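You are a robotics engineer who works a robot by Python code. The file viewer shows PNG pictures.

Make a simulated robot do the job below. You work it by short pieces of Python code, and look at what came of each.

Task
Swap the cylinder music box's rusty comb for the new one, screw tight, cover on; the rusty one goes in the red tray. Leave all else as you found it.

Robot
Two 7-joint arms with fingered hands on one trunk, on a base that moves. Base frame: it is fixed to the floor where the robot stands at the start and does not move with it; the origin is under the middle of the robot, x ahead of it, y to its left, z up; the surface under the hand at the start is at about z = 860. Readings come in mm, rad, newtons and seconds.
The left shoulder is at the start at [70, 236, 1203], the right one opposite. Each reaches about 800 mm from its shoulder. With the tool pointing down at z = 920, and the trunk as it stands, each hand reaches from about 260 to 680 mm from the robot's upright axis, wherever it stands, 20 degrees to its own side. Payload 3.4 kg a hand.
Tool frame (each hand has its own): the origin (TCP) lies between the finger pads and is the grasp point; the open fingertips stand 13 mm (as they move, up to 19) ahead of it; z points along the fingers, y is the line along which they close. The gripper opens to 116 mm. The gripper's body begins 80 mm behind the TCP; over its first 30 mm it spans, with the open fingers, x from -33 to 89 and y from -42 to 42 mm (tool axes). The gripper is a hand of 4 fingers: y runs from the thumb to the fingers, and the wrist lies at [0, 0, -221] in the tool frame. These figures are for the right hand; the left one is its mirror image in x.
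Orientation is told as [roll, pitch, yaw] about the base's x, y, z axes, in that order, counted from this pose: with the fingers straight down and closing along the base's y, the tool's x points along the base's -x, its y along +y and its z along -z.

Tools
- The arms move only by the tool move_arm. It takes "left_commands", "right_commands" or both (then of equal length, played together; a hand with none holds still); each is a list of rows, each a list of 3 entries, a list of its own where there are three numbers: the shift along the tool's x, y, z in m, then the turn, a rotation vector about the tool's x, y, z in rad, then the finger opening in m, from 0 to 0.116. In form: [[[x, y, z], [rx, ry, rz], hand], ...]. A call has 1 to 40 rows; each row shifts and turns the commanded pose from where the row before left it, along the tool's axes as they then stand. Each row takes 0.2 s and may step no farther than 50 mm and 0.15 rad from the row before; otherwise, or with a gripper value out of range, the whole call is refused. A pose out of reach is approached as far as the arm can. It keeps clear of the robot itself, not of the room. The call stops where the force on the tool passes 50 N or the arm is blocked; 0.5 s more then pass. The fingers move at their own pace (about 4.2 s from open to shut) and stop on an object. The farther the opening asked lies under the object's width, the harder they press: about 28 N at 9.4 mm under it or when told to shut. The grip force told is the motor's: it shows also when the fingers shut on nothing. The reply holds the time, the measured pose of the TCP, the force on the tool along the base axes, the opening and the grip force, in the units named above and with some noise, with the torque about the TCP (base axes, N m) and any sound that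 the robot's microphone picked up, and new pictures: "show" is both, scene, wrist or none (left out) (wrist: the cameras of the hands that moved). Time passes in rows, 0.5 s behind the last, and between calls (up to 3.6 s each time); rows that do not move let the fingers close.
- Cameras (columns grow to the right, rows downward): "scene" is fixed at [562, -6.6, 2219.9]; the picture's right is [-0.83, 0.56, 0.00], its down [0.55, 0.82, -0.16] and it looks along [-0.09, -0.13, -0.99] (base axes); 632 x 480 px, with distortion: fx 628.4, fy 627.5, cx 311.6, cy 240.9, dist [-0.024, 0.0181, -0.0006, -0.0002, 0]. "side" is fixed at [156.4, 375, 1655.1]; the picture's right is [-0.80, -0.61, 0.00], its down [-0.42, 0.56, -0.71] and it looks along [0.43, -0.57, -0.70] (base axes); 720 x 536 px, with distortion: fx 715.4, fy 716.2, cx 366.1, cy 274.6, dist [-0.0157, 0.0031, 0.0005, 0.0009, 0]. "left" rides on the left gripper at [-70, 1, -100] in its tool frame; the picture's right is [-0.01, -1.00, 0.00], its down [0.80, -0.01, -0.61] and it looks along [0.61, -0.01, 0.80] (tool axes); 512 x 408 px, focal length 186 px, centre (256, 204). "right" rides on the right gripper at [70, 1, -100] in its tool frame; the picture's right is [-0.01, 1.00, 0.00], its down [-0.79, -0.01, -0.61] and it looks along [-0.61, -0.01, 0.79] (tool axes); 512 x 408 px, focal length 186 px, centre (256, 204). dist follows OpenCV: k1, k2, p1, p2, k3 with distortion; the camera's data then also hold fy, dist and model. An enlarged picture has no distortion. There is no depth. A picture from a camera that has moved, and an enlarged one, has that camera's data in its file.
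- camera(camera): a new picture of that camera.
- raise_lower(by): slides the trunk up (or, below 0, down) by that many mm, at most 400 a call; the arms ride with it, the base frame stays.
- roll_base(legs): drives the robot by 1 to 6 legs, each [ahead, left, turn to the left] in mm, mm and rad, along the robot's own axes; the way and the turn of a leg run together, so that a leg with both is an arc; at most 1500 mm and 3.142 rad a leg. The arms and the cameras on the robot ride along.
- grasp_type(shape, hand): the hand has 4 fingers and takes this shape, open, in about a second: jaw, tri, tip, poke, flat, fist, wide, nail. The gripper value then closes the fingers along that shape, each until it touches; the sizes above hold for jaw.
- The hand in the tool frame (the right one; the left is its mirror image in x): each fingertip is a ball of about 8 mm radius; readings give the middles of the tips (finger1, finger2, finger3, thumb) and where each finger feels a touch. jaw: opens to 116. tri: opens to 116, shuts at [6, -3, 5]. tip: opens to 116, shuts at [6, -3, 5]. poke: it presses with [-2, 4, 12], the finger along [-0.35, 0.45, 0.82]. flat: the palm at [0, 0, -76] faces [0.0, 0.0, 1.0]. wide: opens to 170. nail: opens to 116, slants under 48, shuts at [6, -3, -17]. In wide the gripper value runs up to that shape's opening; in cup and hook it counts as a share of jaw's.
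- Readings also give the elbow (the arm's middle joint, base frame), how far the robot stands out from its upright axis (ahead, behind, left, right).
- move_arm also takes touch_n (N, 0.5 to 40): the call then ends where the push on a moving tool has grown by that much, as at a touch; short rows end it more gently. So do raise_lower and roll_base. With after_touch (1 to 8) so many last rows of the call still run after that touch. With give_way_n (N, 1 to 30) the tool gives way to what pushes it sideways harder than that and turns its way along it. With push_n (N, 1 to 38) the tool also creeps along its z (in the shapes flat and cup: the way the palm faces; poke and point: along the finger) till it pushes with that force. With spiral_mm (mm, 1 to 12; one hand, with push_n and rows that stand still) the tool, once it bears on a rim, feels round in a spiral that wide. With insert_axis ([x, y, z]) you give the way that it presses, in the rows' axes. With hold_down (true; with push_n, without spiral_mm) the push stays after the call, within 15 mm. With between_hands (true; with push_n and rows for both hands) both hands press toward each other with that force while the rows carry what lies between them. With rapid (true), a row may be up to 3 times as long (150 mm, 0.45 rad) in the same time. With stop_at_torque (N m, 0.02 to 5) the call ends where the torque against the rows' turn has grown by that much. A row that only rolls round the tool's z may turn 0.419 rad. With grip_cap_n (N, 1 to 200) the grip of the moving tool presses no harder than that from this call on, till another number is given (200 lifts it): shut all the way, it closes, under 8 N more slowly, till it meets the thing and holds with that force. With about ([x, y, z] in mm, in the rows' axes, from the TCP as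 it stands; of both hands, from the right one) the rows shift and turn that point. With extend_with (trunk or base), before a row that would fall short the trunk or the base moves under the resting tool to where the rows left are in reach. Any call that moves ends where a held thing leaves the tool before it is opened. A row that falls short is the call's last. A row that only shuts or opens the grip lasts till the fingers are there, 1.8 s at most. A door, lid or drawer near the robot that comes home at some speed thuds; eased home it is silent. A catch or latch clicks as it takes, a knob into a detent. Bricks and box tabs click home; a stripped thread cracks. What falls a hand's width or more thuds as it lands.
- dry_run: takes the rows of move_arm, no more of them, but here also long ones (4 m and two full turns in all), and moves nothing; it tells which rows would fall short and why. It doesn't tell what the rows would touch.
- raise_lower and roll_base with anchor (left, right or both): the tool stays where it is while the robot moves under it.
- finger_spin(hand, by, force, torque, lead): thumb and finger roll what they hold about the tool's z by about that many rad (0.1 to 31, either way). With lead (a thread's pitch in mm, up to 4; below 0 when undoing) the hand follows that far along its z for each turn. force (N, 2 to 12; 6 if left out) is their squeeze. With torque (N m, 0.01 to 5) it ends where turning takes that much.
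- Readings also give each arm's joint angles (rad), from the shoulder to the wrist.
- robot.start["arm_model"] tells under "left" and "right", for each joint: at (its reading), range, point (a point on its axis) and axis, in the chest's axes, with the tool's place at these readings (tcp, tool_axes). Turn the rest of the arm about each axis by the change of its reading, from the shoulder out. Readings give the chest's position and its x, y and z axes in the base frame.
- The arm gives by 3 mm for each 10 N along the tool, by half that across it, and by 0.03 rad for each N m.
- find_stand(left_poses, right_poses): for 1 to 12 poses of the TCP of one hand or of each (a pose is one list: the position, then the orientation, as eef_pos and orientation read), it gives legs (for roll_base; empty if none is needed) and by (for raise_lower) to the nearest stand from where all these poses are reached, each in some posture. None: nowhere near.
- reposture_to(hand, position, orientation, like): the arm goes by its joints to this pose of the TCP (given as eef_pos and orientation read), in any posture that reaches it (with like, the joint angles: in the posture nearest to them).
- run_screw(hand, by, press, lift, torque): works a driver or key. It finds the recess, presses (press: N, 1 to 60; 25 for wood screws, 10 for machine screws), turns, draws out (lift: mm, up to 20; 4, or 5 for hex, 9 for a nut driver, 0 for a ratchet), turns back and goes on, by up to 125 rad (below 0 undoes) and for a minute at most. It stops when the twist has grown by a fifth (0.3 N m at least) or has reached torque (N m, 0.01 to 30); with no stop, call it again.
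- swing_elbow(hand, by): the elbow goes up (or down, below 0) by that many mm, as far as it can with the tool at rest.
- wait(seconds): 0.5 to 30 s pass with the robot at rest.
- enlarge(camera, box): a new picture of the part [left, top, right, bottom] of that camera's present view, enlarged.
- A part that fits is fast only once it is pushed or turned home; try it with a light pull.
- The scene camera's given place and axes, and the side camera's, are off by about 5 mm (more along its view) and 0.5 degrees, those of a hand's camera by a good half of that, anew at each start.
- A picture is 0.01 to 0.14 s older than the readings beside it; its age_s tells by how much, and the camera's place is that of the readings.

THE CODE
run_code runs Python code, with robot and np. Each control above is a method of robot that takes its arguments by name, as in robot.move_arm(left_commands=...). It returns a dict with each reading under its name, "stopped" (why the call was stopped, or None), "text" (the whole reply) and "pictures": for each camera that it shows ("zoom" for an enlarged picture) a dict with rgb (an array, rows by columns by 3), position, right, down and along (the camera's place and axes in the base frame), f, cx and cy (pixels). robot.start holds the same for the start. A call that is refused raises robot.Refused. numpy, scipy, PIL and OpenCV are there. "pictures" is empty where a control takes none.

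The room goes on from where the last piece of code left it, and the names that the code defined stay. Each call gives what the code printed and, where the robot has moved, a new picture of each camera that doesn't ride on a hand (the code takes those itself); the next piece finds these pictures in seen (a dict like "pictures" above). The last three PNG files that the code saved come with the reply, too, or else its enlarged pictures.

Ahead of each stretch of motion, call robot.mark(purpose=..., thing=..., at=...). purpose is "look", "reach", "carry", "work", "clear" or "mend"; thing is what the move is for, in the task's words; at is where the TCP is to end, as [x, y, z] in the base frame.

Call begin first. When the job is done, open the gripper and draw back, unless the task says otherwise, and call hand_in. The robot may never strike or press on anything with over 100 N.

Request:
begin()

```text
The code runs in /workdir/runs/start0.
t: 0.0
left_eef_pos: [526.6, 171.0, 1050.8]
left_orientation: [0.001, 0.001, 0.0]
left_ft_force: [-0.4, -0.9, 0.1]
left_torque: [0.01, -0.01, -0.01]
left_gripper_width: 115.7
left_grasp_force: 0.1
left_shape: jaw
left_fingertips: [[-18.9, 66.0, 4.6], [18.9, 65.3, 5.2], [18.7, -65.4, 4.9], [-18.6, -66.1, 4.6]]
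left_joint angles: [1.583, 0.639, -1.37, 1.491, -1.578, 1.778, -0.717]
left_elbow: [304.9, 377.9, 1212.2]
right_eef_pos: [359.9, -200.2, 1117.6]
right_orientation: [0.002, 0.003, 0.0]
right_ft_force: [-0.6, -1.0, 1.3]
right_torque: [0.0, 0.04, -0.01]
right_gripper_width: 115.9
right_grasp_force: 0.1
right_shape: jaw
right_fingertips: [[19.2, 66.2, 4.4], [-19.4, 66.1, 4.7], [-18.9, -66.2, 4.8], [19.5, -65.0, 5.1]]
right_joint angles: [-0.206, 2.44, 0.545, 2.178, -0.747, 1.262, 2.384]
right_elbow: [136.3, -402.8, 1411.2]
trunk travel left (down, up): [-709.0, 231.0]
robot x, y, heading: [-1.6, -1.1, 0.004]
stands out: [622.0, 263.0, 447.0, 476.0]
chest position: [2.7, -0.9, 1201.7]
chest axes: [[1.0, 0.0, -0.0026], [0.0, 1.0, 0.0001], [0.0026, -0.0001, 1.0]]
at 0 s; pictures: scene, side
```

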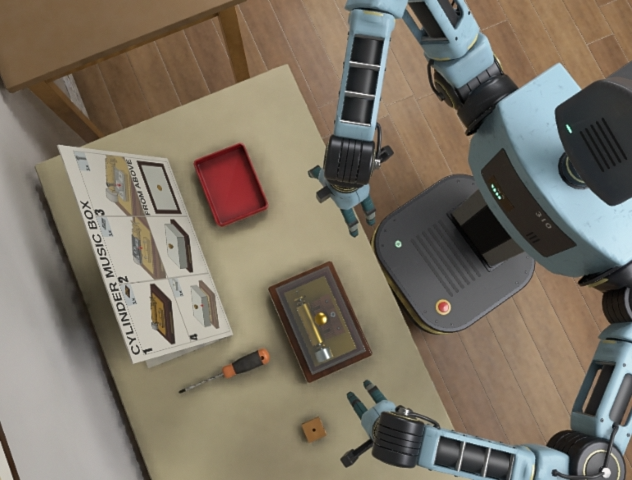

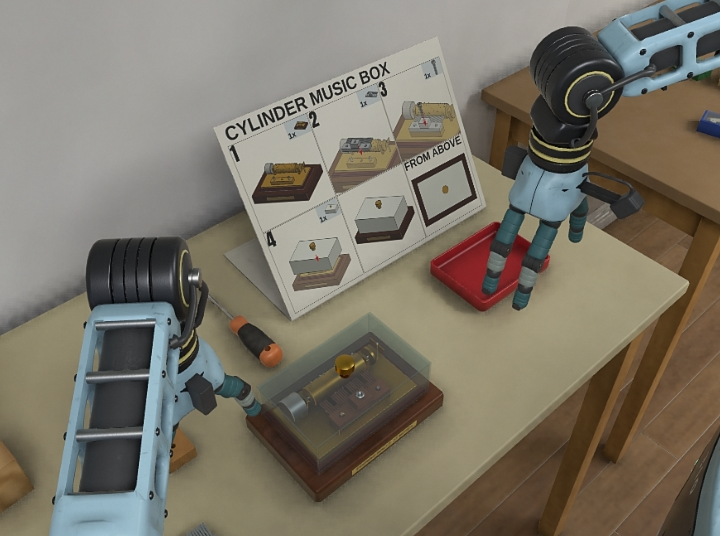

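```python
from PIL import Image
import json
def save(p,name):
    Image.fromarray(np.asarray(p['rgb']).astype(np.uint8)).save(name)
print(robot.start.keys())
r=robot.enlarge(camera="side",box=[200,30,500,330]); save(r['pictures']['zoom'],'a.png')
print({k:v for k,v in r['pictures']['zoom'].items() if k!='rgb'}, r['pictures']['zoom']['rgb'].shape)
r=robot.enlarge(camera="side",box=[240,300,460,510]); save(r['pictures']['zoom'],'b.png')
r=robot.enlarge(camera="scene",box=[160,240,400,480]); save(r['pictures']['zoom'],'c.png')
print(robot.start['arm_model'])
```

```text
dict_keys(['stopped', 'text', 't', 'left_eef_pos', 'left_orientation', 'left_ft_force', 'left_torque', 'left_gripper_width', 'left_grasp_force', 'left_shape', 'left_fingertips', 'left_joint angles', 'left_elbow', 'right_eef_pos', 'right_orientation', 'right_ft_force', 'right_torque', 'right_gripper_width', 'right_grasp_force', 'right_shape', 'right_fingertips', 'right_joint angles', 'right_elbow', 'trunk travel left (down, up)', 'robot x, y, heading', 'stands out', 'chest position', 'chest axes', 'pictures', 'arm_model'])
{'position': array([ 156.4,  375. , 1655.1]), 'right': array([-0.7957, -0.6057,  0.    ]), 'down': array([-0.4244,  0.5575, -0.7135]), 'along': array([ 0.4322, -0.5677, -0.7007]), 'f': 1285.2, 'cx': 389.2, 'cy': 440.4, 'age_s': 0.061} (540, 720, 3)
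{'left': {'at': [1.58336, 0.63844, -1.37026, 1.49138, -1.5783, 1.77814, -0.71733], 'range': [[-1.15192, 2.96706], [-0.40143, 2.56563], [-2.56563, 2.56563], [0.03491, 2.51327], [-2.86234, 2.86234], [-2.00713, 2.00713], [-3.00197, 3.00197]], 'point': [[66.9, 169.3, 0.2], [66.9, 236.2, 0.2], [132.8, 285.1, 1.2], [303.2, 376.7, 9.5], [387.2, 323.9, 29.6], [519.9, 171.8, 72.6], [520.1, 171.8, 17.6]], 'axis': [[0.0, -1.0, 0.0001], [-0.0151, 0.0001, 0.9999], [-0.803, -0.5959, -0.012], [0.1335, -0.1601, -0.978], [-0.6428, 0.7371, -0.2084], [0.7533, 0.6577, 0.0029], [-0.0039, 0.0001, 1.0]], 'slides': [False, False, False, False, False, False, False], 'tcp': [520.7, 171.7, -148.8], 'tool_axes': [[-1.0, -0.0004, -0.0039], [-0.0004, 1.0, -0.0001], [0.0039, -0.0001, -1.0]]}, 'right': {'at': [-0.20665, 2.43945, 0.54384, 2.17835, -0.74665, 1.26222, 2.38464], 'range': [[-1.15192, 2.96706], [-0.40143, 2.56563], [-2.56563, 2.56563], [0.03491, 2.51327], [-2.86234, 2.86234], [-2.00713, 2.00713], [-3.00197, 3.00197]], 'point': [[66.9, -169.0, 0.3], [66.9, -235.9, 0.3], [79.6, -288.9, 61.6], [135.2, -401.2, 209.2], [217.3, -342.7, 200.1], [352.5, -199.7, 138.1], [352.7, -199.6, 83.1]], 'axis': [[0.0, -1.0, 0.0001], [-0.9793, 0.0, 0.2026], [0.1547, -0.6458, 0.7477], [-0.3947, 0.6534, 0.646], [0.6553, 0.693, -0.3005], [-0.7271, 0.6865, -0.0024], [0.0041, 0.0007, -1.0]], 'slides': [False, False, False, False, False, False, False], 'tcp': [353.4, -199.5, -83.3], 'tool_axes': [[-1.0, -0.0002, -0.0041], [-0.0002, 1.0, 0.0007], [0.0041, 0.0007, -1.0]]}}
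at 0 s; pictures: a.png, b.png, c.png
```

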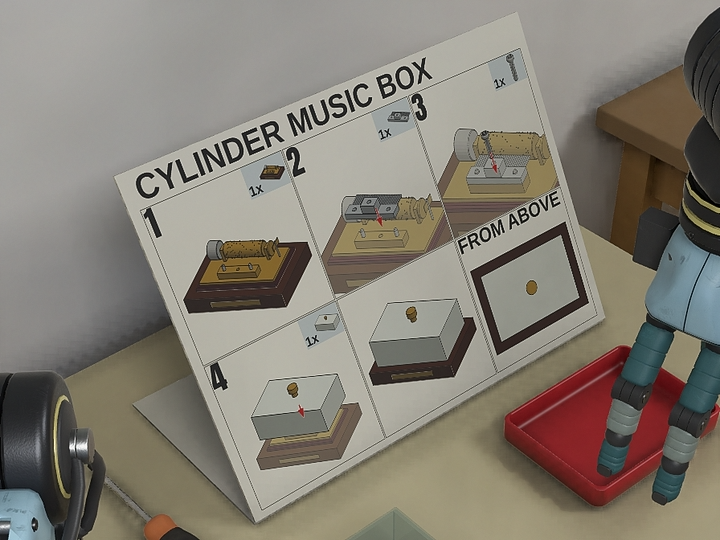

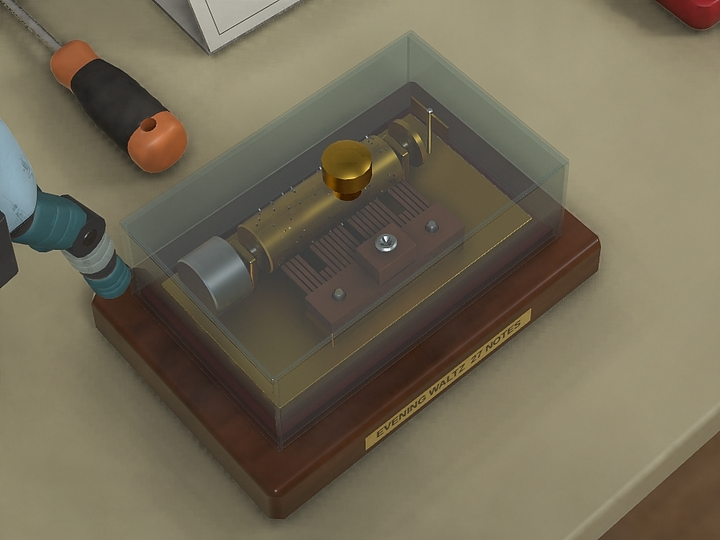

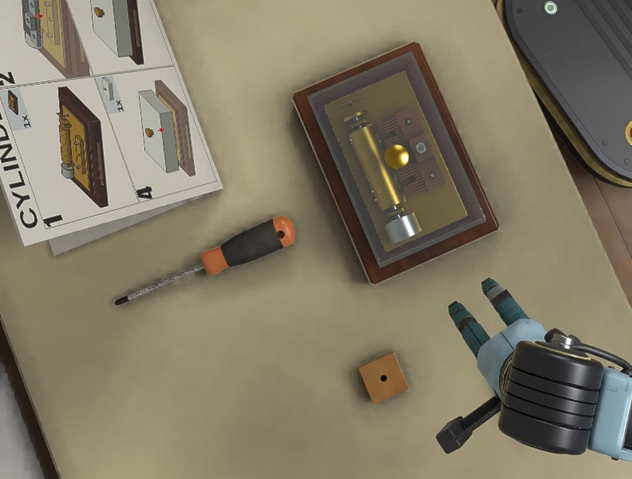

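```python
r=robot.enlarge(camera="side",box=[310,50,470,200]); save(r['pictures']['zoom'],'a.png')
r=robot.camera(camera="left"); pl=r['pictures']['left']; Image.fromarray(pl['rgb']).resize((1024,816),Image.LANCZOS).save('b.png')
print({k:v for k,v in pl.items() if k!='rgb'})
r=robot.camera(camera="right"); pr=r['pictures']['right']; Image.fromarray(pr['rgb']).resize((1024,816),Image.LANCZOS).save('c.png')
print({k:v for k,v in pr.items() if k!='rgb'})
print({k:v for k,v in robot.start['pictures']['scene'].items() if k!='rgb'})
```

```text
{'position': array([ 596.1,  172. , 1151.7]), 'right': array([ 9.4e-03, -1.0e+00, -9.0e-04]), 'down': array([-0.7945, -0.008 ,  0.6072]), 'along': array([-0.6072, -0.005 , -0.7945]), 'f': 185.7, 'cx': 256.0, 'cy': 204.0, 'age_s': 0.046}
{'position': array([ 287.5, -198.3, 1217.2]), 'right': array([8.4e-03, 1.0e+00, 8.0e-04]), 'down': array([ 0.7954, -0.0072,  0.6061]), 'along': array([ 0.6061, -0.0045, -0.7955]), 'f': 185.7, 'cx': 256.0, 'cy': 204.0, 'age_s': 0.047}
{'position': array([ 562. ,   -6.6, 2219.9]), 'right': array([-0.8301,  0.5575,  0.    ]), 'down': array([ 0.5506,  0.8197, -0.1579]), 'along': array([-0.088 , -0.131 , -0.9875]), 'f': 628.4, 'cx': 311.6, 'cy': 240.9, 'fy': 627.5, 'dist': array([-0.024 ,  0.0181, -0.0006, -0.0002,  0.    ]), 'model': 'radial', 'age_s': 0.065}
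at 0 s; pictures: a.png, b.png, c.png
```

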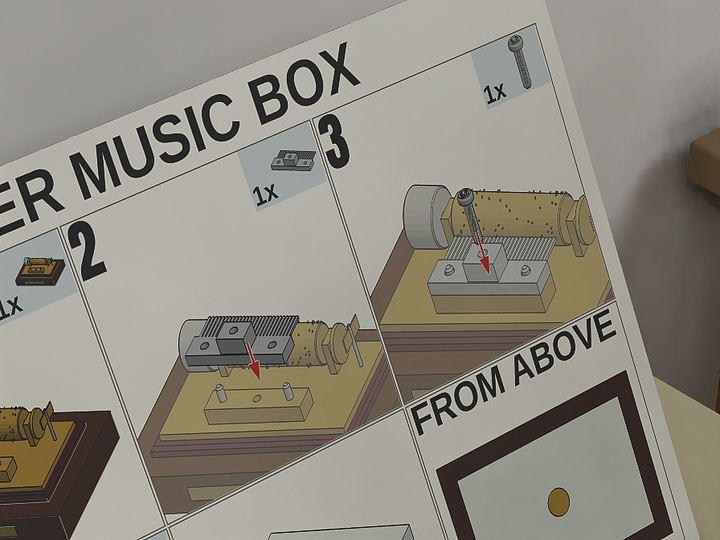

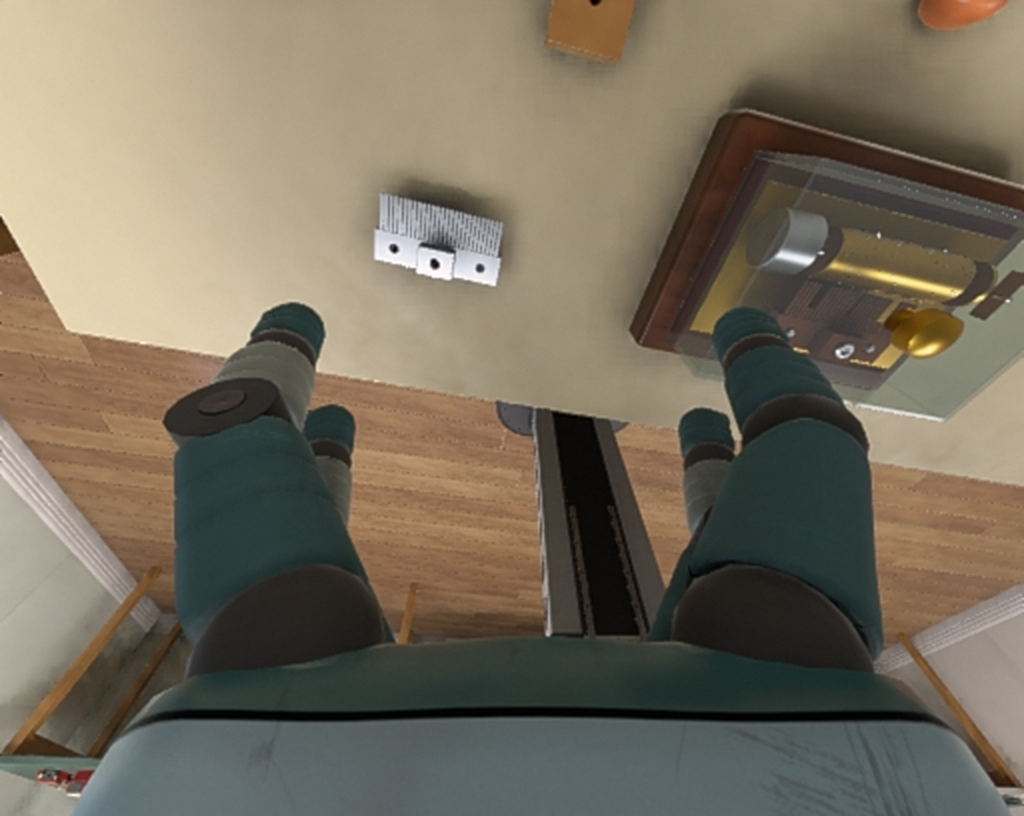

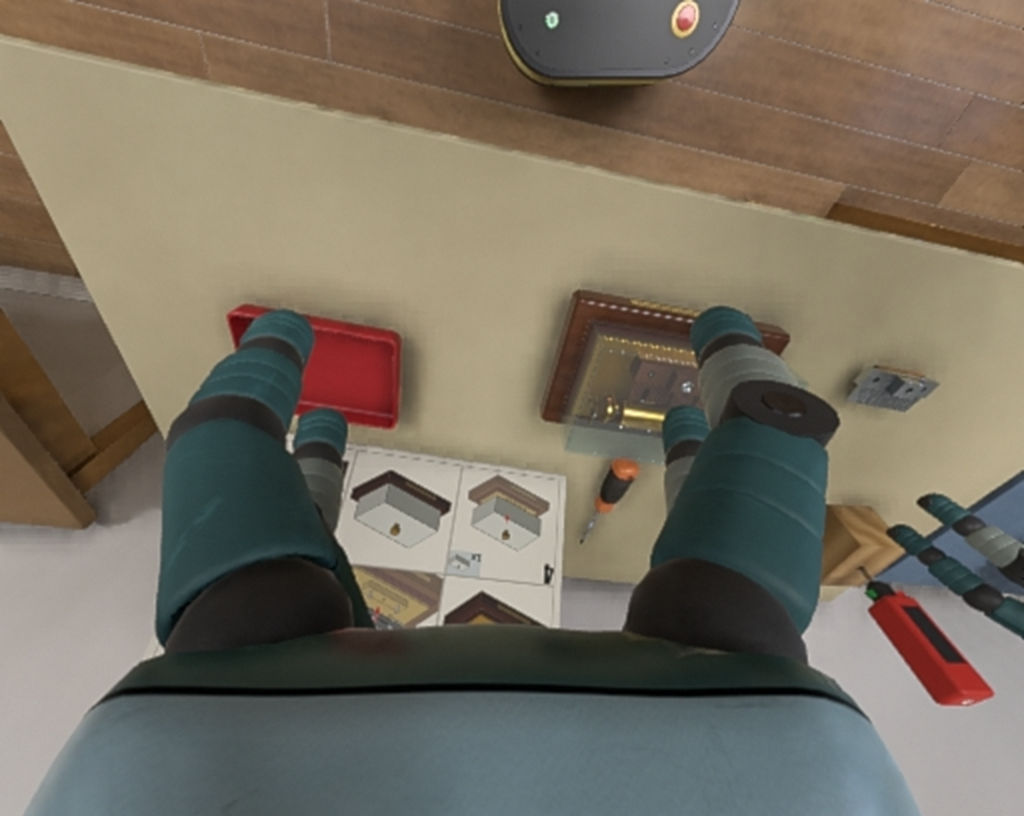

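```python
r=robot.enlarge(camera="right",box=[392,230,512,370]); save(r['pictures']['zoom'],'a.png')
r=robot.enlarge(camera="side",box=[0,336,260,536]); save(r['pictures']['zoom'],'b.png')
r=robot.enlarge(camera="left",box=[170,80,270,160]); save(r['pictures']['zoom'],'c.png')
```

```text
at 0 s; pictures: a.png, b.png, c.png
```

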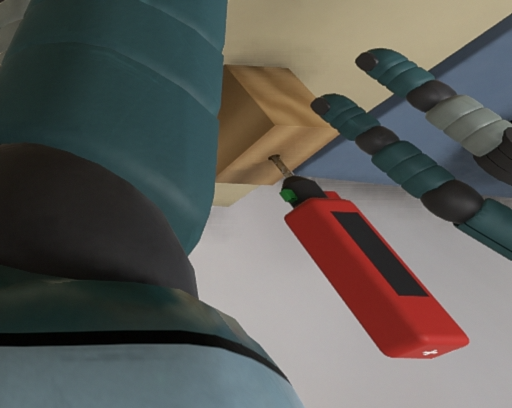

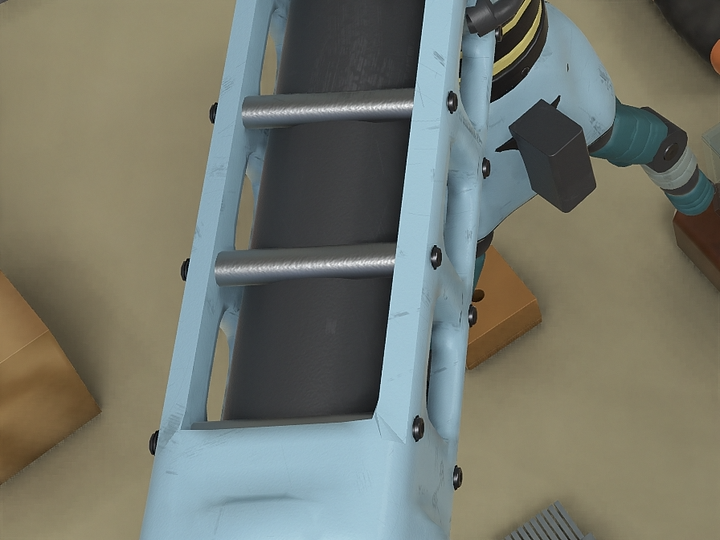

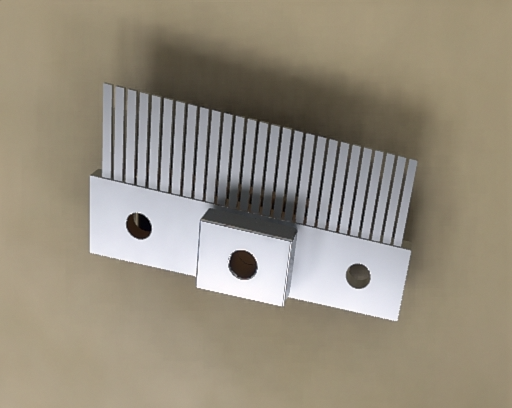

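```python
import cv2
from scipy.spatial.transform import Rotation as Rot
np.set_printoptions(precision=2,suppress=True)
def ray(p,u,v):
    if 'dist' in p and p.get('dist') is not None:
        K=np.array([[p['f'],0,p['cx']],[0,p.get('fy',p['f']),p['cy']],[0,0,1.]])
        x,y=cv2.undistortPoints(np.array([[[u,v]]],float),K,np.array(p['dist'],float))[0,0]
    else:
        x=(u-p['cx'])/p['f']; y=(v-p['cy'])/p['f']
    d=np.array(p['along'])+x*np.array(p['right'])+y*np.array(p['down'])
    return np.array(p['position'],float), d/np.linalg.norm(d)
def onz(p,u,v,z):
    o,d=ray(p,u,v); return o+d*(z-o[2])/d[2]
def proj(p,X):
    q=np.array(X,float)-p['position']
    x=q@p['right']/(q@p['along']); y=q@p['down']/(q@p['along'])
    return np.array([p['cx']+p['f']*x,p['cy']+p['f']*y])
def tri(*obs):
    A=np.zeros((3,3));b=np.zeros(3);rs=[]
    for p,u,v in obs:
        o,d=ray(p,u,v);M=np.eye(3)-np.outer(d,d);A+=M;b+=M@o;rs.append((o,M))
    X=np.linalg.solve(A,b)
    return X,[round(float(np.linalg.norm(M@(X-o))),2) for o,M in rs]
Z={}
def zoom(cam,box,name):
    r=robot.enlarge(camera=cam,box=[int(b) for b in box]); p=r['pictures']['zoom']; Z[name]=p; save(p,name+'.png'); return p
zoom('right',[420,275,505,360],'drv_r0')
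zoom('side',[300,340,420,430],'box_s0')
zoom('scene',[268,275,374,355],'box_t0')
```

```text
at 0 s; pictures: drv_r0.png, box_s0.png, box_t0.png
```

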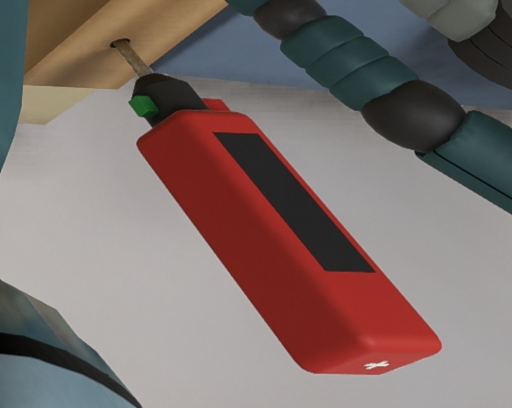

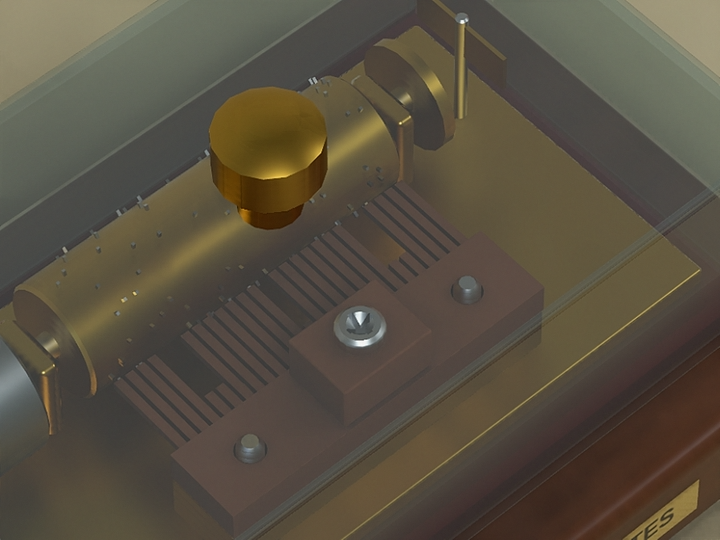

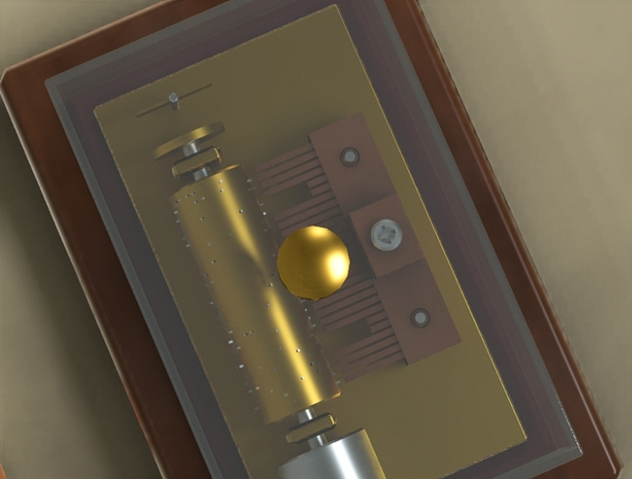

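```python
zoom('left',[385,130,490,210],'box_l0')
zoom('right',[290,160,375,228],'box_r0')
zoom('right',[410,165,480,221],'comb_r0')
```

```text
at 0 s; pictures: box_l0.png, box_r0.png, comb_r0.png
```

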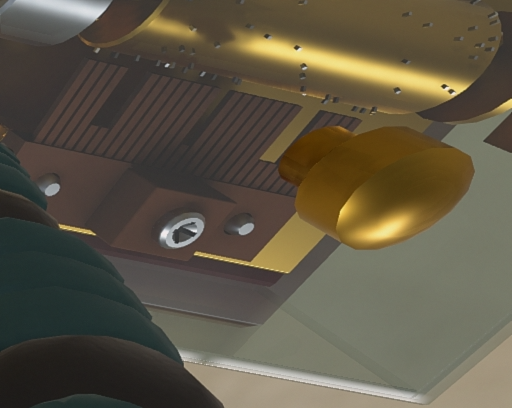

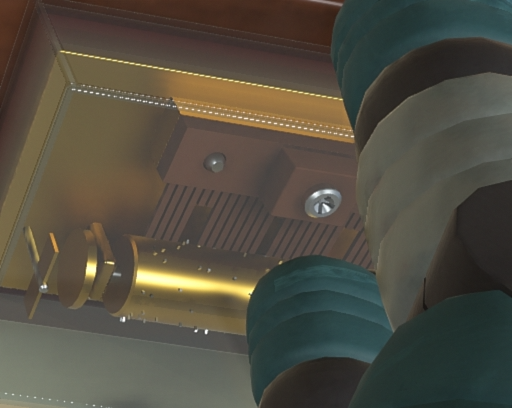

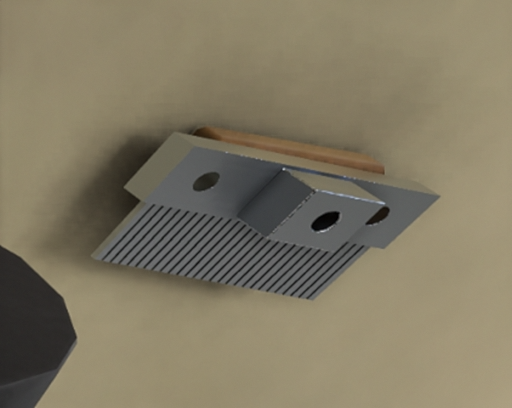

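```python
S,T,L,R=Z['box_s0'],Z['box_t0'],Z['box_l0'],Z['box_r0']
import itertools
pts={'screw':[(S,360,323),(T,387,235),(L,183,232),(R,323,205)],
'pinR':[(S,468,283),(T,350,156),(L,245,229),(R,216,164)],
'pinL':[(S,250,441),(T,421,318),(L,53,188)],
'fly':[(S,462,18),(T,173,98),(R,44,287)],
'knob':[(S,268,131),(T,314,263),(L,406,198)]}
for k,o in pts.items():
    print(k,tri(*o))
    for a,b in itertools.combinations(range(len(o)),2): print('   ',a,b,tri(o[a],o[b]))
zoom('left',[170,80,270,160],'comb_l0')
print(tri((Z['comb_l0'],243,264),(Z['comb_r0'],327,221)))
print(tri((Z['comb_l0'],358,276),(Z['comb_r0'],206,181)))
zoom('side',[240,300,460,510],'box_s1');zoom('scene',[240,250,400,390],'box_t1')
```

```text
screw (array([485.38, -35.61, 936.98]), [6.05, 13.61, 7.44, 5.15])
    0 1 (array([488.65, -33.46, 930.86]), [9.42, 9.42])
    0 2 (array([480.91, -39.98, 937.87]), [3.71, 3.71])
    0 3 (array([480.99, -38.32, 934.31]), [0.62, 0.62])
    1 2 (array([494.52, -25.48, 958.14]), [2.84, 2.84])
    1 3 (array([494.87, -27.42, 915.15]), [0.01, 0.01])
    2 3 (array([480.29, -42.  , 939.13]), [2.06, 2.06])
pinR (array([479.47, -65.48, 923.5 ]), [5.82, 14.1, 7.73, 5.8])
    0 1 (array([483.09, -63.34, 917.07]), [9.52, 9.52])
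    0 2 (array([475.1 , -69.29, 925.19]), [3.94, 3.94])
    0 3 (array([475.16, -68.2 , 920.19]), [0.32, 0.32])
    1 2 (array([488.79, -54.65, 944.72]), [3.33, 3.33])
    1 3 (array([489.45, -58.13, 897.9 ]), [0.35, 0.35])
    2 3 (array([474.11, -71.86, 925.91]), [2.4, 2.4])
pinL (array([492.23,  -3.28, 930.98]), [9.82, 11.28, 5.28])
    0 1 (array([494.34,  -3.78, 918.01]), [9.47, 9.47])
    0 2 (array([486.71, -11.23, 924.03]), [3.69, 3.69])
    1 2 (array([500.65,   3.53, 948.68]), [2.3, 2.3])
fly (array([ 523.3 , -115.58,  923.16]), [9.5, 10.55, 1.41])
    0 1 (array([ 522.88, -113.83,  927.27]), [9.92, 9.92])
    0 2 (array([ 514.84, -118.83,  930.86]), [0.85, 0.85])
    1 2 (array([ 531.  , -110.98,  910.5 ]), [2.55, 2.55])
knob (array([513.89, -37.42, 979.64]), [9.96, 10.73, 4.47])
    0 1 (array([516.02, -38.79, 967.66]), [9.35, 9.35])
    0 2 (array([508.85, -45.38, 974.41]), [4.02, 4.02])
    1 2 (array([520.65, -30.85, 991.37]), [3.18, 3.18])
(array([518.57, 225.34, 889.1 ]), [1.32, 1.32])
(array([512.12, 195.45, 877.17]), [1.3, 1.3])
at 0 s; pictures: comb_l0.png, box_s1.png, box_t1.png
```

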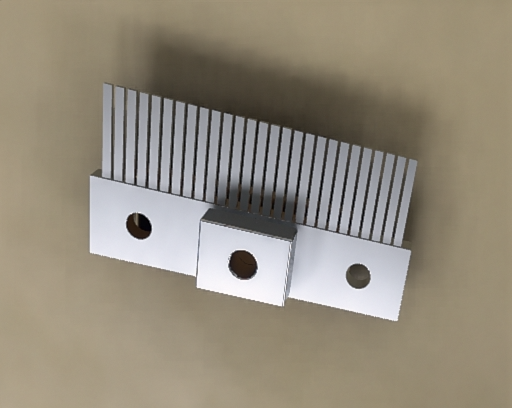

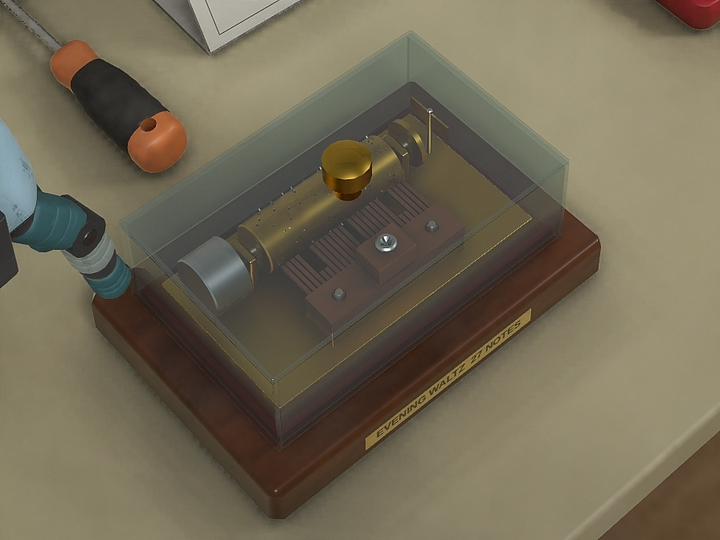

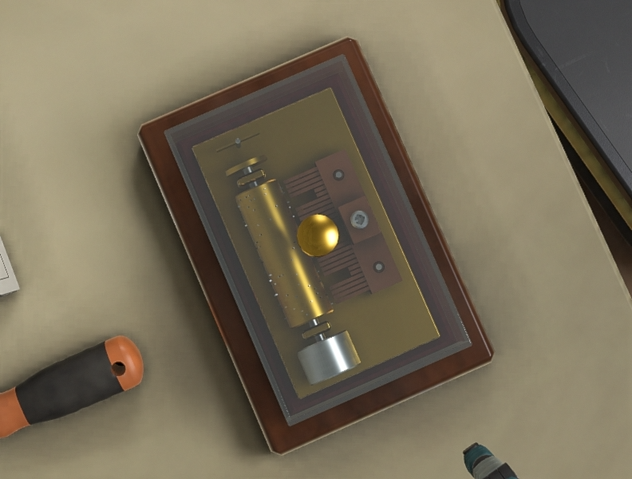

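```python
for i in range(4):
    p=robot.camera(camera='right')['pictures']['right']; print(p['position'],np.round(p['along']*1000,1),np.round(p['right']*1000,1))
r=robot.camera(camera='scene'); print(r.keys()); print(r['text'])
sc=r['pictures']['scene']
def topmap(p,z,name,x0=250,x1=950,y0=-600,y1=500,s=1.0):
    ys=np.arange(y1,y0,-1/s); xs=np.arange(x1,x0,-1/s)
    Yg,Xg=np.meshgrid(ys,xs)
    Q=np.stack([Xg,Yg,np.full_like(Xg,z)],-1)-p['position']
    w=Q@p['along']; x=Q@p['right']/w; y=Q@p['down']/w
    if p.get('dist') is not None:
        k=p['dist']; r2=x*x+y*y; g=1+k[0]*r2+k[1]*r2*r2; x=x*g;y=y*g
    u=(p['cx']+p['f']*x).astype(np.float32); v=(p['cy']+p['f']*y).astype(np.float32)
    u[w<0]=-1
    im=cv2.remap(p['rgb'],u,v,cv2.INTER_LINEAR)
    for gx in range(int(np.ceil(x0/100)*100),x1,100):
        cv2.line(im,(0,int((x1-gx)*s)),(im.shape[1],int((x1-gx)*s)),(255,255,255),1); cv2.putText(im,str(gx),(2,int((x1-gx)*s)-2),0,0.45,(255,255,0),1)
    for gy in range(int(np.ceil(y0/100)*100),y1,100):
        cv2.line(im,(int((y1-gy)*s),0),(int((y1-gy)*s),im.shape[0]),(255,255,255),1); cv2.putText(im,str(gy),(int((y1-gy)*s)+2,12),0,0.45,(255,255,0),1)
    Image.fromarray(im).save(name)
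topmap(sc,860,'a.png'); topmap(p,860,'b.png',y1=700)
zoom('right',[392,230,512,370],'drv_r1')
```

```text
[ 287.5 -198.3 1217.2] [ 606.1   -4.5 -795.5] [   8.4 1000.     0.8]
[ 287.5 -198.3 1217.2] [ 606.1   -4.5 -795.5] [   8.4 1000.     0.8]
[ 287.5 -198.3 1217.2] [ 606.1   -4.5 -795.5] [   8.4 1000.     0.8]
[ 287.5 -198.3 1217.2] [ 606.1   -4.5 -795.5] [   8.4 1000.     0.8]
dict_keys(['stopped', 'text', 'taken', 'pictures'])
taken
at 0 s; pictures: a.png, b.png, drv_r1.png
```

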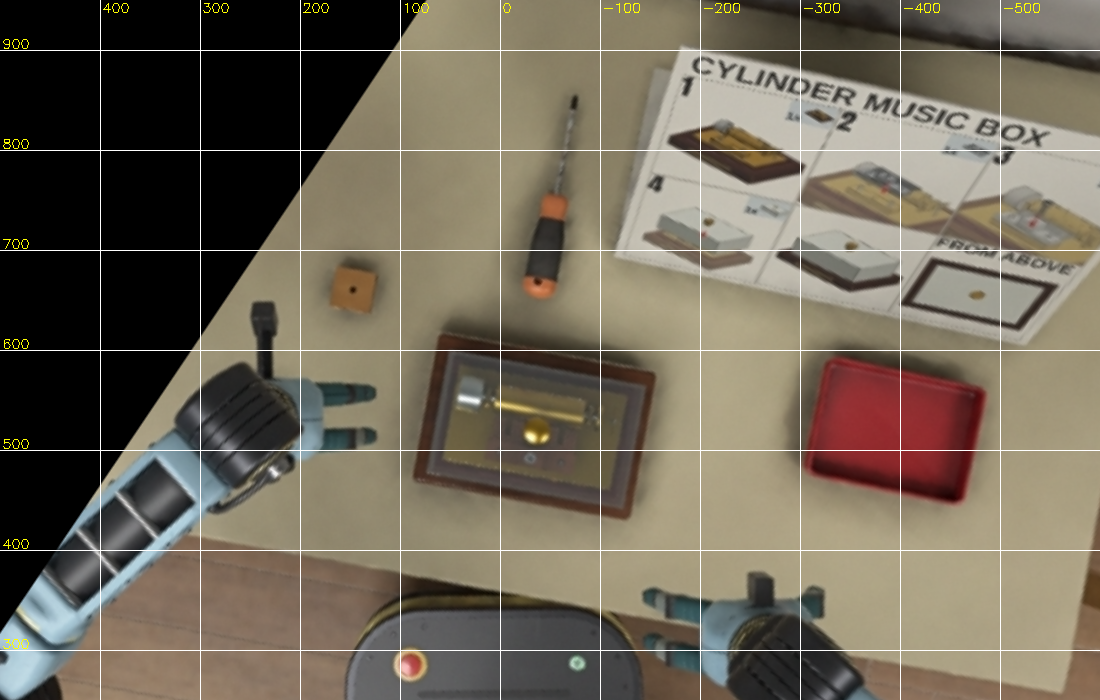

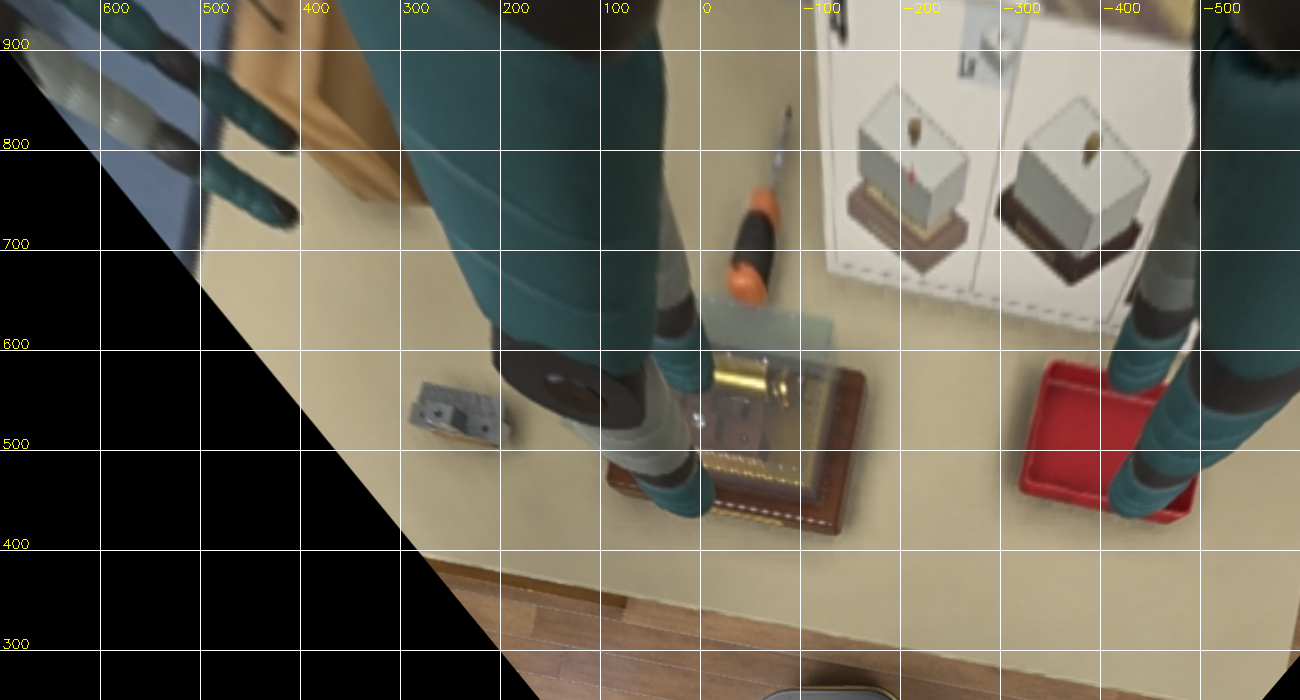

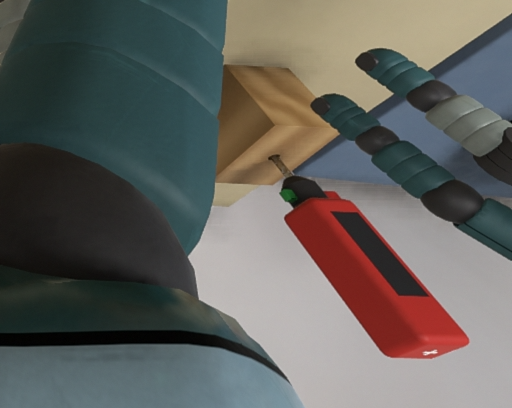

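```python
D=Z['drv_r1']
sd=zoom('side',[0,420,120,510],'stand_s0')
c0=onz(D,290,68,860); print('stand corner',c0)
def vert(p,u,v,xy):
    o,d=ray(p,u,v); t=((np.array(xy[:2])-o[:2])@d[:2])/(d[:2]@d[:2]); X=o+t*d; return X, np.linalg.norm(X[:2]-xy[:2])
top,e=vert(D,340,131,c0); print(top,e)
h=top[2]
print('top corner near',onz(D,276,125,h),'hole',onz(D,275,158,h), 'far',onz(D,218,170,h))
hole=onz(D,275,158,h)
for n,(u,v) in {'nose':(290,178),'body bottom':(318,207),'top':(430,353)}.items(): print(n,vert(D,u,v,hole))
zoom('right',[400,240,460,300],'stand_r0')
zoom('right',[425,280,465,312],'bar_r0')
```

```text
stand corner [752.87 343.96 860.  ]
[757.2  340.19 929.41] 5.740634065701641
top corner near [746.62 274.07 929.41] hole [804.65 305.59 929.41] far [827.22 260.12 929.41]
nose (array([805.02, 305.21, 949.6 ]), np.float64(0.5321707611632497))
body bottom (array([802.64, 307.63, 978.22]), np.float64(2.858156267706281))
top (array([ 804.19,  306.07, 1086.93]), np.float64(0.6576957041210711))
at 0 s; pictures: stand_s0.png, stand_r0.png, bar_r0.png
```

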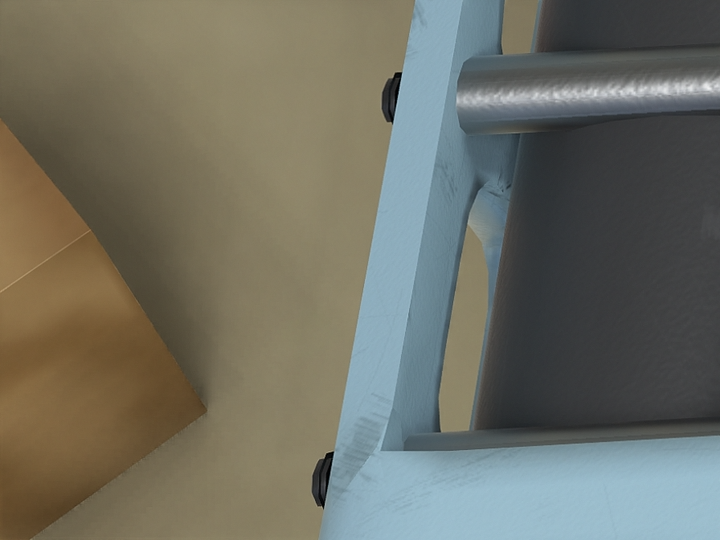

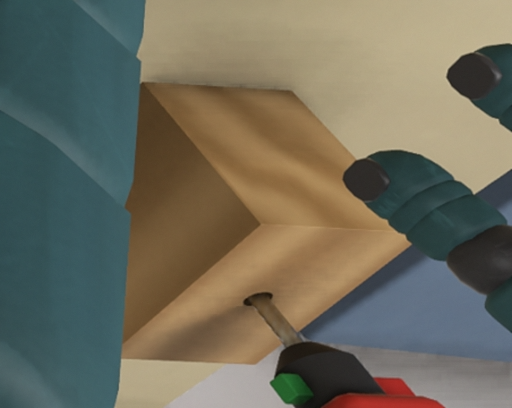

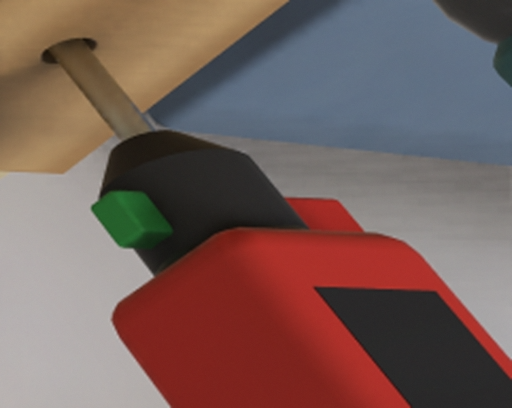

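```python
D0=Z['drv_r0']
for uv in [(372,345),(441,346),(308,372),(380,375),(376,365)]: print(onz(D0,*uv,1087))
B=Z['bar_r0']
for n,uv in {'green':(115,220),'red':(350,213)}.items():
    o,d=ray(B,*uv); print(n,o+d*(804-o[0])/d[0])
AM=robot.start['arm_model']
R0=np.diag([-1.,1,-1])
def Rof(rpy): return Rot.from_euler('xyz',rpy).as_matrix()@R0
def rpyof(R): return Rot.from_matrix(R@R0.T).as_euler('xyz')
a=-0.2
for ly in [0,-1.57,1.57]:
  for ly2 in [0,-0.8,-1.57]:
    lp=[[804,306,1035,0,0,ly],[804,306,1125,0,0,ly],[481,-39,1090,0,0,ly2],[481,-39,1150,0,0,ly2]]
    rp=[[509,-45,965,0,0,a],[509,-45,1060,0,0,a],[481,-39,930,0,0,a],[510,-400,890,0,0,a],[518,225,885,0,0,a]]
    r=robot.find_stand(left_poses=lp,right_poses=rp); print(ly,ly2,r['text'])
```

```text
[ 774.75  282.25 1087.  ]
[ 776.47  314.11 1087.  ]
[ 813.39  280.37 1087.  ]
[ 818.41  317.8  1087.  ]
[ 803.22  304.82 1087.  ]
green [804.   285.86 967.32]
red [804.   337.25 966.07]
0 0 legs: [[225.0, 150.0, 0.0], [0.0, 0.0, -0.262]]
by: 0.0
0 -0.8 legs: [[225.0, 150.0, 0.0], [0.0, 0.0, -0.262]]
by: 0.0
0 -1.57 legs: [[225.0, 150.0, 0.0], [0.0, 0.0, -0.262]]
by: 0.0
-1.57 0 legs: [[225.0, 150.0, 0.0], [0.0, 0.0, -0.262]]
by: 0.0
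-1.57 -0.8 legs: [[225.0, 150.0, 0.0], [0.0, 0.0, -0.262]]
by: 0.0
-1.57 -1.57 legs: [[225.0, 150.0, 0.0], [0.0, 0.0, -0.262]]
by: 0.0
1.57 0 legs: [[225.0, 150.0, 0.0], [0.0, 0.0, -0.262]]
by: 0.0
1.57 -0.8 legs: [[225.0, 150.0, 0.0], [0.0, 0.0, -0.262]]
by: 0.0
1.57 -1.57 legs: [[225.0, 150.0, 0.0], [0.0, 0.0, -0.262]]
by: 0.0
at 0 s; pictures: scene, side
```

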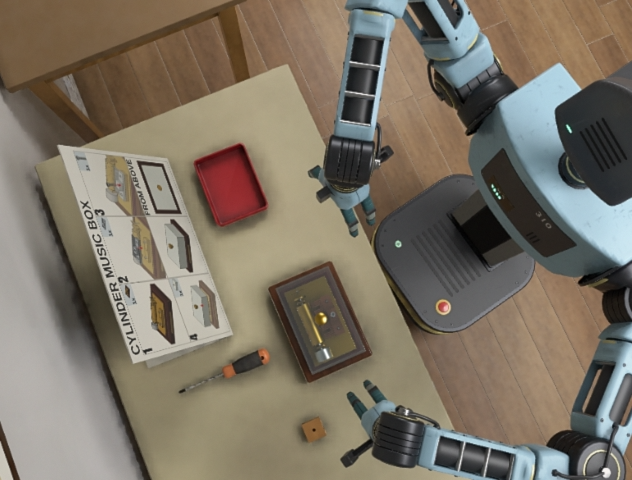

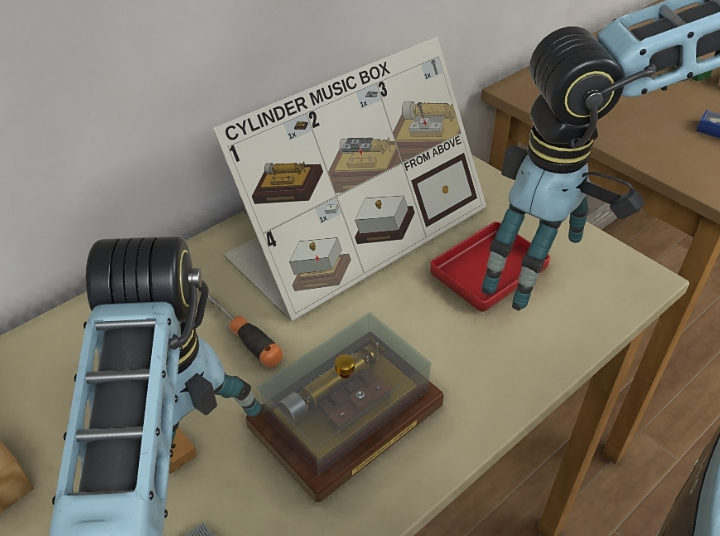

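```python
from scipy.optimize import least_squares
def fk(h,q):
    m=AM[h]; Rr=np.eye(3); t=np.zeros(3); P=[]
    for i in range(7):
        p=np.array(m['point'][i]); ax=np.array(m['axis'][i]); ax=ax/np.linalg.norm(ax)
        P.append(Rr@p+t)
        Ri=Rot.from_rotvec(ax*(q[i]-m['at'][i])).as_matrix()
        t=Rr@(p-Ri@p)+t; Rr=Rr@Ri
    return Rr@np.array(m['tcp'])+t, Rr@np.array(m['tool_axes']).T, P
def ik(h,pos,R,stand,q0=None):
    m=AM[h]; rg=np.array(m['range']); mid=rg.mean(1); half=(rg[:,1]-rg[:,0])/2
    Rz=Rot.from_euler('z',stand[2]).as_matrix(); pc=Rz.T@(np.array(pos)-np.array([stand[0]+3,stand[1],1201.7+stand[3]])); Rc=Rz.T@R
    def f(q):
        p,Rq,_=fk(h,q); return np.r_[p-pc,300*Rot.from_matrix(Rq@Rc.T).as_rotvec(),1.0*((q-mid)/half)**3]
    s=least_squares(f,np.array(m['at']) if q0 is None else q0,bounds=(rg[:,0],rg[:,1]))
    return s.x,np.linalg.norm(s.fun[:6]),np.min(half-abs(s.x-mid))
for st in [(160,50,-0.2,0),(185,70,-0.2,0),(200,60,-0.1,0),(200,0,0,0)]:
    print(st)
    for h,n,pos,yaw in [('left','drv',[804,306,1035],0),('left','drvup',[804,306,1120],0),('left','screw',[481,-39,1090],-0.8),('left','screw',[481,-39,1090],0),('right','knob',[509,-45,965],-0.2),('right','comb',[481,-39,930],-0.2),('right','comb',[481,-39,930],1.37),('right','new',[518,225,885],-0.2),('right','new',[518,225,885],1.37),('right','tray',[510,-400,890],-0.2)]:
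        q,e,mg=ik(h,pos,Rof([0,0,yaw]),st); print('  ',h,n,yaw,q,round(e,1),round(mg,2))
```

```text
(160, 50, -0.2, 0)
   left drv 0 [ 1.77  0.8  -1.76  1.01 -1.43  1.61 -1.17] 0.0 0.39
   left drvup 0 [ 1.96  0.71 -1.85  0.87 -1.34  1.75 -1.23] 0.0 0.26
   left screw -0.8 [ 2.1   0.26 -1.69  1.89 -1.07  1.44 -0.6 ] 0.0 0.56
   left screw 0 [ 2.1   0.26 -1.69  1.89 -1.07  1.44  0.2 ] 0.0 0.56
   right knob -0.2 [-1.15  2.57  1.15  2.14 -1.35  1.15  3.  ] 46.3 0.0
   right comb -0.2 [-1.15  2.57  1.05  2.19 -1.38  1.05  3.  ] 57.6 0.0
   right comb 1.37 [-1.15  2.57  1.07  2.26 -1.46  1.06  1.58] 52.7 0.0
   right new -0.2 [-1.15  2.57  1.1   2.24 -1.34  0.75  3.  ] 281.9 0.0
   right new 1.37 [-1.15  2.57  1.12  2.32 -1.51  0.76  1.68] 279.1 0.0
   right tray -0.2 [-0.81  2.15  0.28  1.83 -1.27  0.91  2.05] 0.0 0.34
(185, 70, -0.2, 0)
   left drv 0 [ 1.8   0.87 -1.77  1.21 -1.43  1.61 -1.04] 0.0 0.4
   left drvup 0 [ 2.    0.79 -1.86  1.09 -1.31  1.74 -1.09] 0.0 0.27
   left screw -0.8 [ 2.11  0.17 -1.66  1.87 -1.06  1.43 -0.53] 0.0 0.57
   left screw 0 [ 2.11  0.17 -1.66  1.87 -1.06  1.43  0.27] 0.0 0.57
   right knob -0.2 [-1.15  2.57  1.14  2.16 -1.34  1.18  3.  ] 29.2 0.0
   right comb -0.2 [-1.15  2.57  1.03  2.22 -1.38  1.07  3.  ] 45.4 0.0
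   right comb 1.37 [-1.15  2.57  1.05  2.32 -1.49  1.07  1.63] 32.8 0.0
   right new -0.2 [-1.15  2.57  1.09  2.26 -1.33  0.76  3.  ] 262.5 0.0
   right new 1.37 [-1.15  2.57  1.11  2.35 -1.52  0.78  1.71] 258.6 0.0
   right tray -0.2 [-0.69  2.05  0.17  1.87 -1.33  0.94  2.01] 0.0 0.46
(200, 60, -0.1, 0)
   left drv 0 [ 1.79  0.74 -1.78  1.16 -1.4   1.59 -1.06] 0.0 0.42
   left drvup 0 [ 1.98  0.66 -1.86  1.04 -1.28  1.72 -1.12] 0.0 0.29
   left screw -0.8 [ 2.12  0.09 -1.64  1.85 -1.04  1.42 -0.57] 0.0 0.49
   left screw 0 [ 2.12  0.09 -1.64  1.85 -1.04  1.42  0.23] 0.0 0.49
   right knob -0.2 [-0.93  2.57  0.93  2.25 -1.2   1.02  3.  ] 35.5 0.0
   right comb -0.2 [-0.97  2.57  0.85  2.29 -1.26  0.93  3.  ] 55.3 0.0
   right comb 1.37 [-1.15  2.57  1.04  2.38 -1.53  1.09  1.8 ] 15.8 0.0
   right new -0.2 [-1.15  2.57  1.06  2.23 -1.28  0.77  3.  ] 247.9 0.0
   right new 1.37 [-1.15  2.57  1.1   2.35 -1.52  0.79  1.8 ] 240.7 0.0
   right tray -0.2 [-0.02  1.81 -0.43  2.03 -1.54  1.08  2.07] 0.0 0.49
(200, 0, 0, 0)
   left drv 0 [ 1.76  0.61 -1.76  0.93 -1.4   1.6  -1.26] 0.0 0.41
   left drvup 0 [ 1.93  0.52 -1.83  0.77 -1.3   1.74 -1.34] 0.0 0.27
   left screw -0.8 [ 2.13  0.2  -1.63  1.99 -1.04  1.41 -0.65] 0.0 0.53
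   left screw 0 [ 2.13  0.2  -1.63  1.99 -1.04  1.41  0.15] 0.0 0.53
   right knob -0.2 [-0.92  2.57  0.93  2.22 -1.12  0.99  3.  ] 65.8 0.0
   right comb -0.2 [-0.98  2.57  0.87  2.26 -1.18  0.91  3.  ] 85.5 0.0
   right comb 1.37 [-1.15  2.57  1.07  2.4  -1.52  1.07  1.93] 40.2 0.0
   right new -0.2 [-1.15  2.57  1.05  2.18 -1.22  0.73  3.  ] 274.3 0.0
   right new 1.37 [-1.15  2.57  1.11  2.32 -1.51  0.77  1.87] 265.1 0.0
   right tray -0.2 [ 0.3   1.88 -0.78  2.24 -1.61  1.03  2.28] 0.0 0.28
at 0 s; pictures: none, as the robot has not moved
```

```python
from scipy.interpolate import PchipInterpolator
ST=dict(robot.start)
LOG=[]
def upd(r,show=True):
    for k,v in r.items():
        if k not in('pictures',): ST[k]=v
    LOG.append({k:v for k,v in r.items() if k!='pictures'})
    if show:
        keys=set(r.keys())
        extra=[l for l in r['text'].split('\n') if l.split(':')[0] not in keys]
        print('t',r.get('t'),'stopped:',r['stopped'],extra,{k:r[k] for k in keys-set(robot.start.keys())})
        for h in('left','right'):
            if h+'_eef_pos' in r: print(' ',h,r[h+'_eef_pos'],r[h+'_orientation'],'F',r[h+'_ft_force'],'T',r[h+'_torque'],'w',r[h+'_gripper_width'],'g',r[h+'_grasp_force'])
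    return r
def pose(h): return np.array(ST[h+'_eef_pos'],float),Rof(ST[h+'_orientation'])
def rows_from(p0,Rr0,seq):
    rows=[];p=np.array(p0,float);R=Rr0
    for p1,R1,g in seq:
        rows.append([list(map(float,R.T@(np.array(p1)-p)/1000)),list(map(float,Rot.from_matrix(R.T@R1).as_rotvec())),float(g)/1000]);p=np.array(p1,float);R=R1
    return rows
st=(160,100,-0.2)
def rel(p,yaw):
    Rz=Rot.from_euler('z',st[2]).as_matrix(); return Rz.T@(np.array(p,float)-[st[0],st[1],0]),Rof([0,0,yaw-st[2]]),60
seq=[rel([509,-45,1030],1.37),rel([509,-45,965],1.37),rel([509,-45,1050],1.37),rel([385,-300,1000],1.37),rel([385,-300,935],1.37),rel([385,-300,1020],1.37),rel([481,-39,1000],2.94),rel([481,-39,930],2.94),rel([481,-39,1000],2.94),rel([510,-400,1000],2.94),rel([510,-400,890],2.94),rel([510,-400,1000],2.94),rel([518,225,1000],2.94),rel([518,225,885],2.94)]
r=robot.dry_run(right_commands=rows_from(*pose('right'),seq)); print(r['text'])
seq=[rel([804,306,1120],0),rel([804,306,1030],0),rel([804,306,1130],0),rel([600,100,1150],0),rel([481,-39,1150],0),rel([481,-39,1080],0),rel([520,50,1150],0),rel([650,450,1150],0)]
r=robot.dry_run(left_commands=rows_from(*pose('left'),seq)); print(r['text'])
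zoom('side',[420,205,560,320],'tray_s0');zoom('scene',[170,130,300,240],'tray_t0');zoom('right',[100,135,220,230],'tray_r0')
```

```text
right hand would fall short: row 2, 8, 9, 13, 14 (row 2: joint 1, 2 at its end (1 is at the shoulder); short by 41.0 mm and 0.0 rad; another posture of the arm reaches the last pose; with extend_with the robot looks for a place from which the rows are in reach)
right fingertips at the last pose, as now bent (base frame): [[344.0, 128.0, 880.0], [306.0, 128.0, 880.0], [306.0, 260.0, 880.0], [344.0, 260.0, 880.0]]
every row is in reach
left fingertips at the last pose, as now bent (base frame): [[414.0, 510.0, 1146.0], [377.0, 502.0, 1146.0], [403.0, 373.0, 1146.0], [441.0, 380.0, 1146.0]]
at 0 s; pictures: scene, side, tray_s0.png, tray_t0.png, tray_r0.png
```

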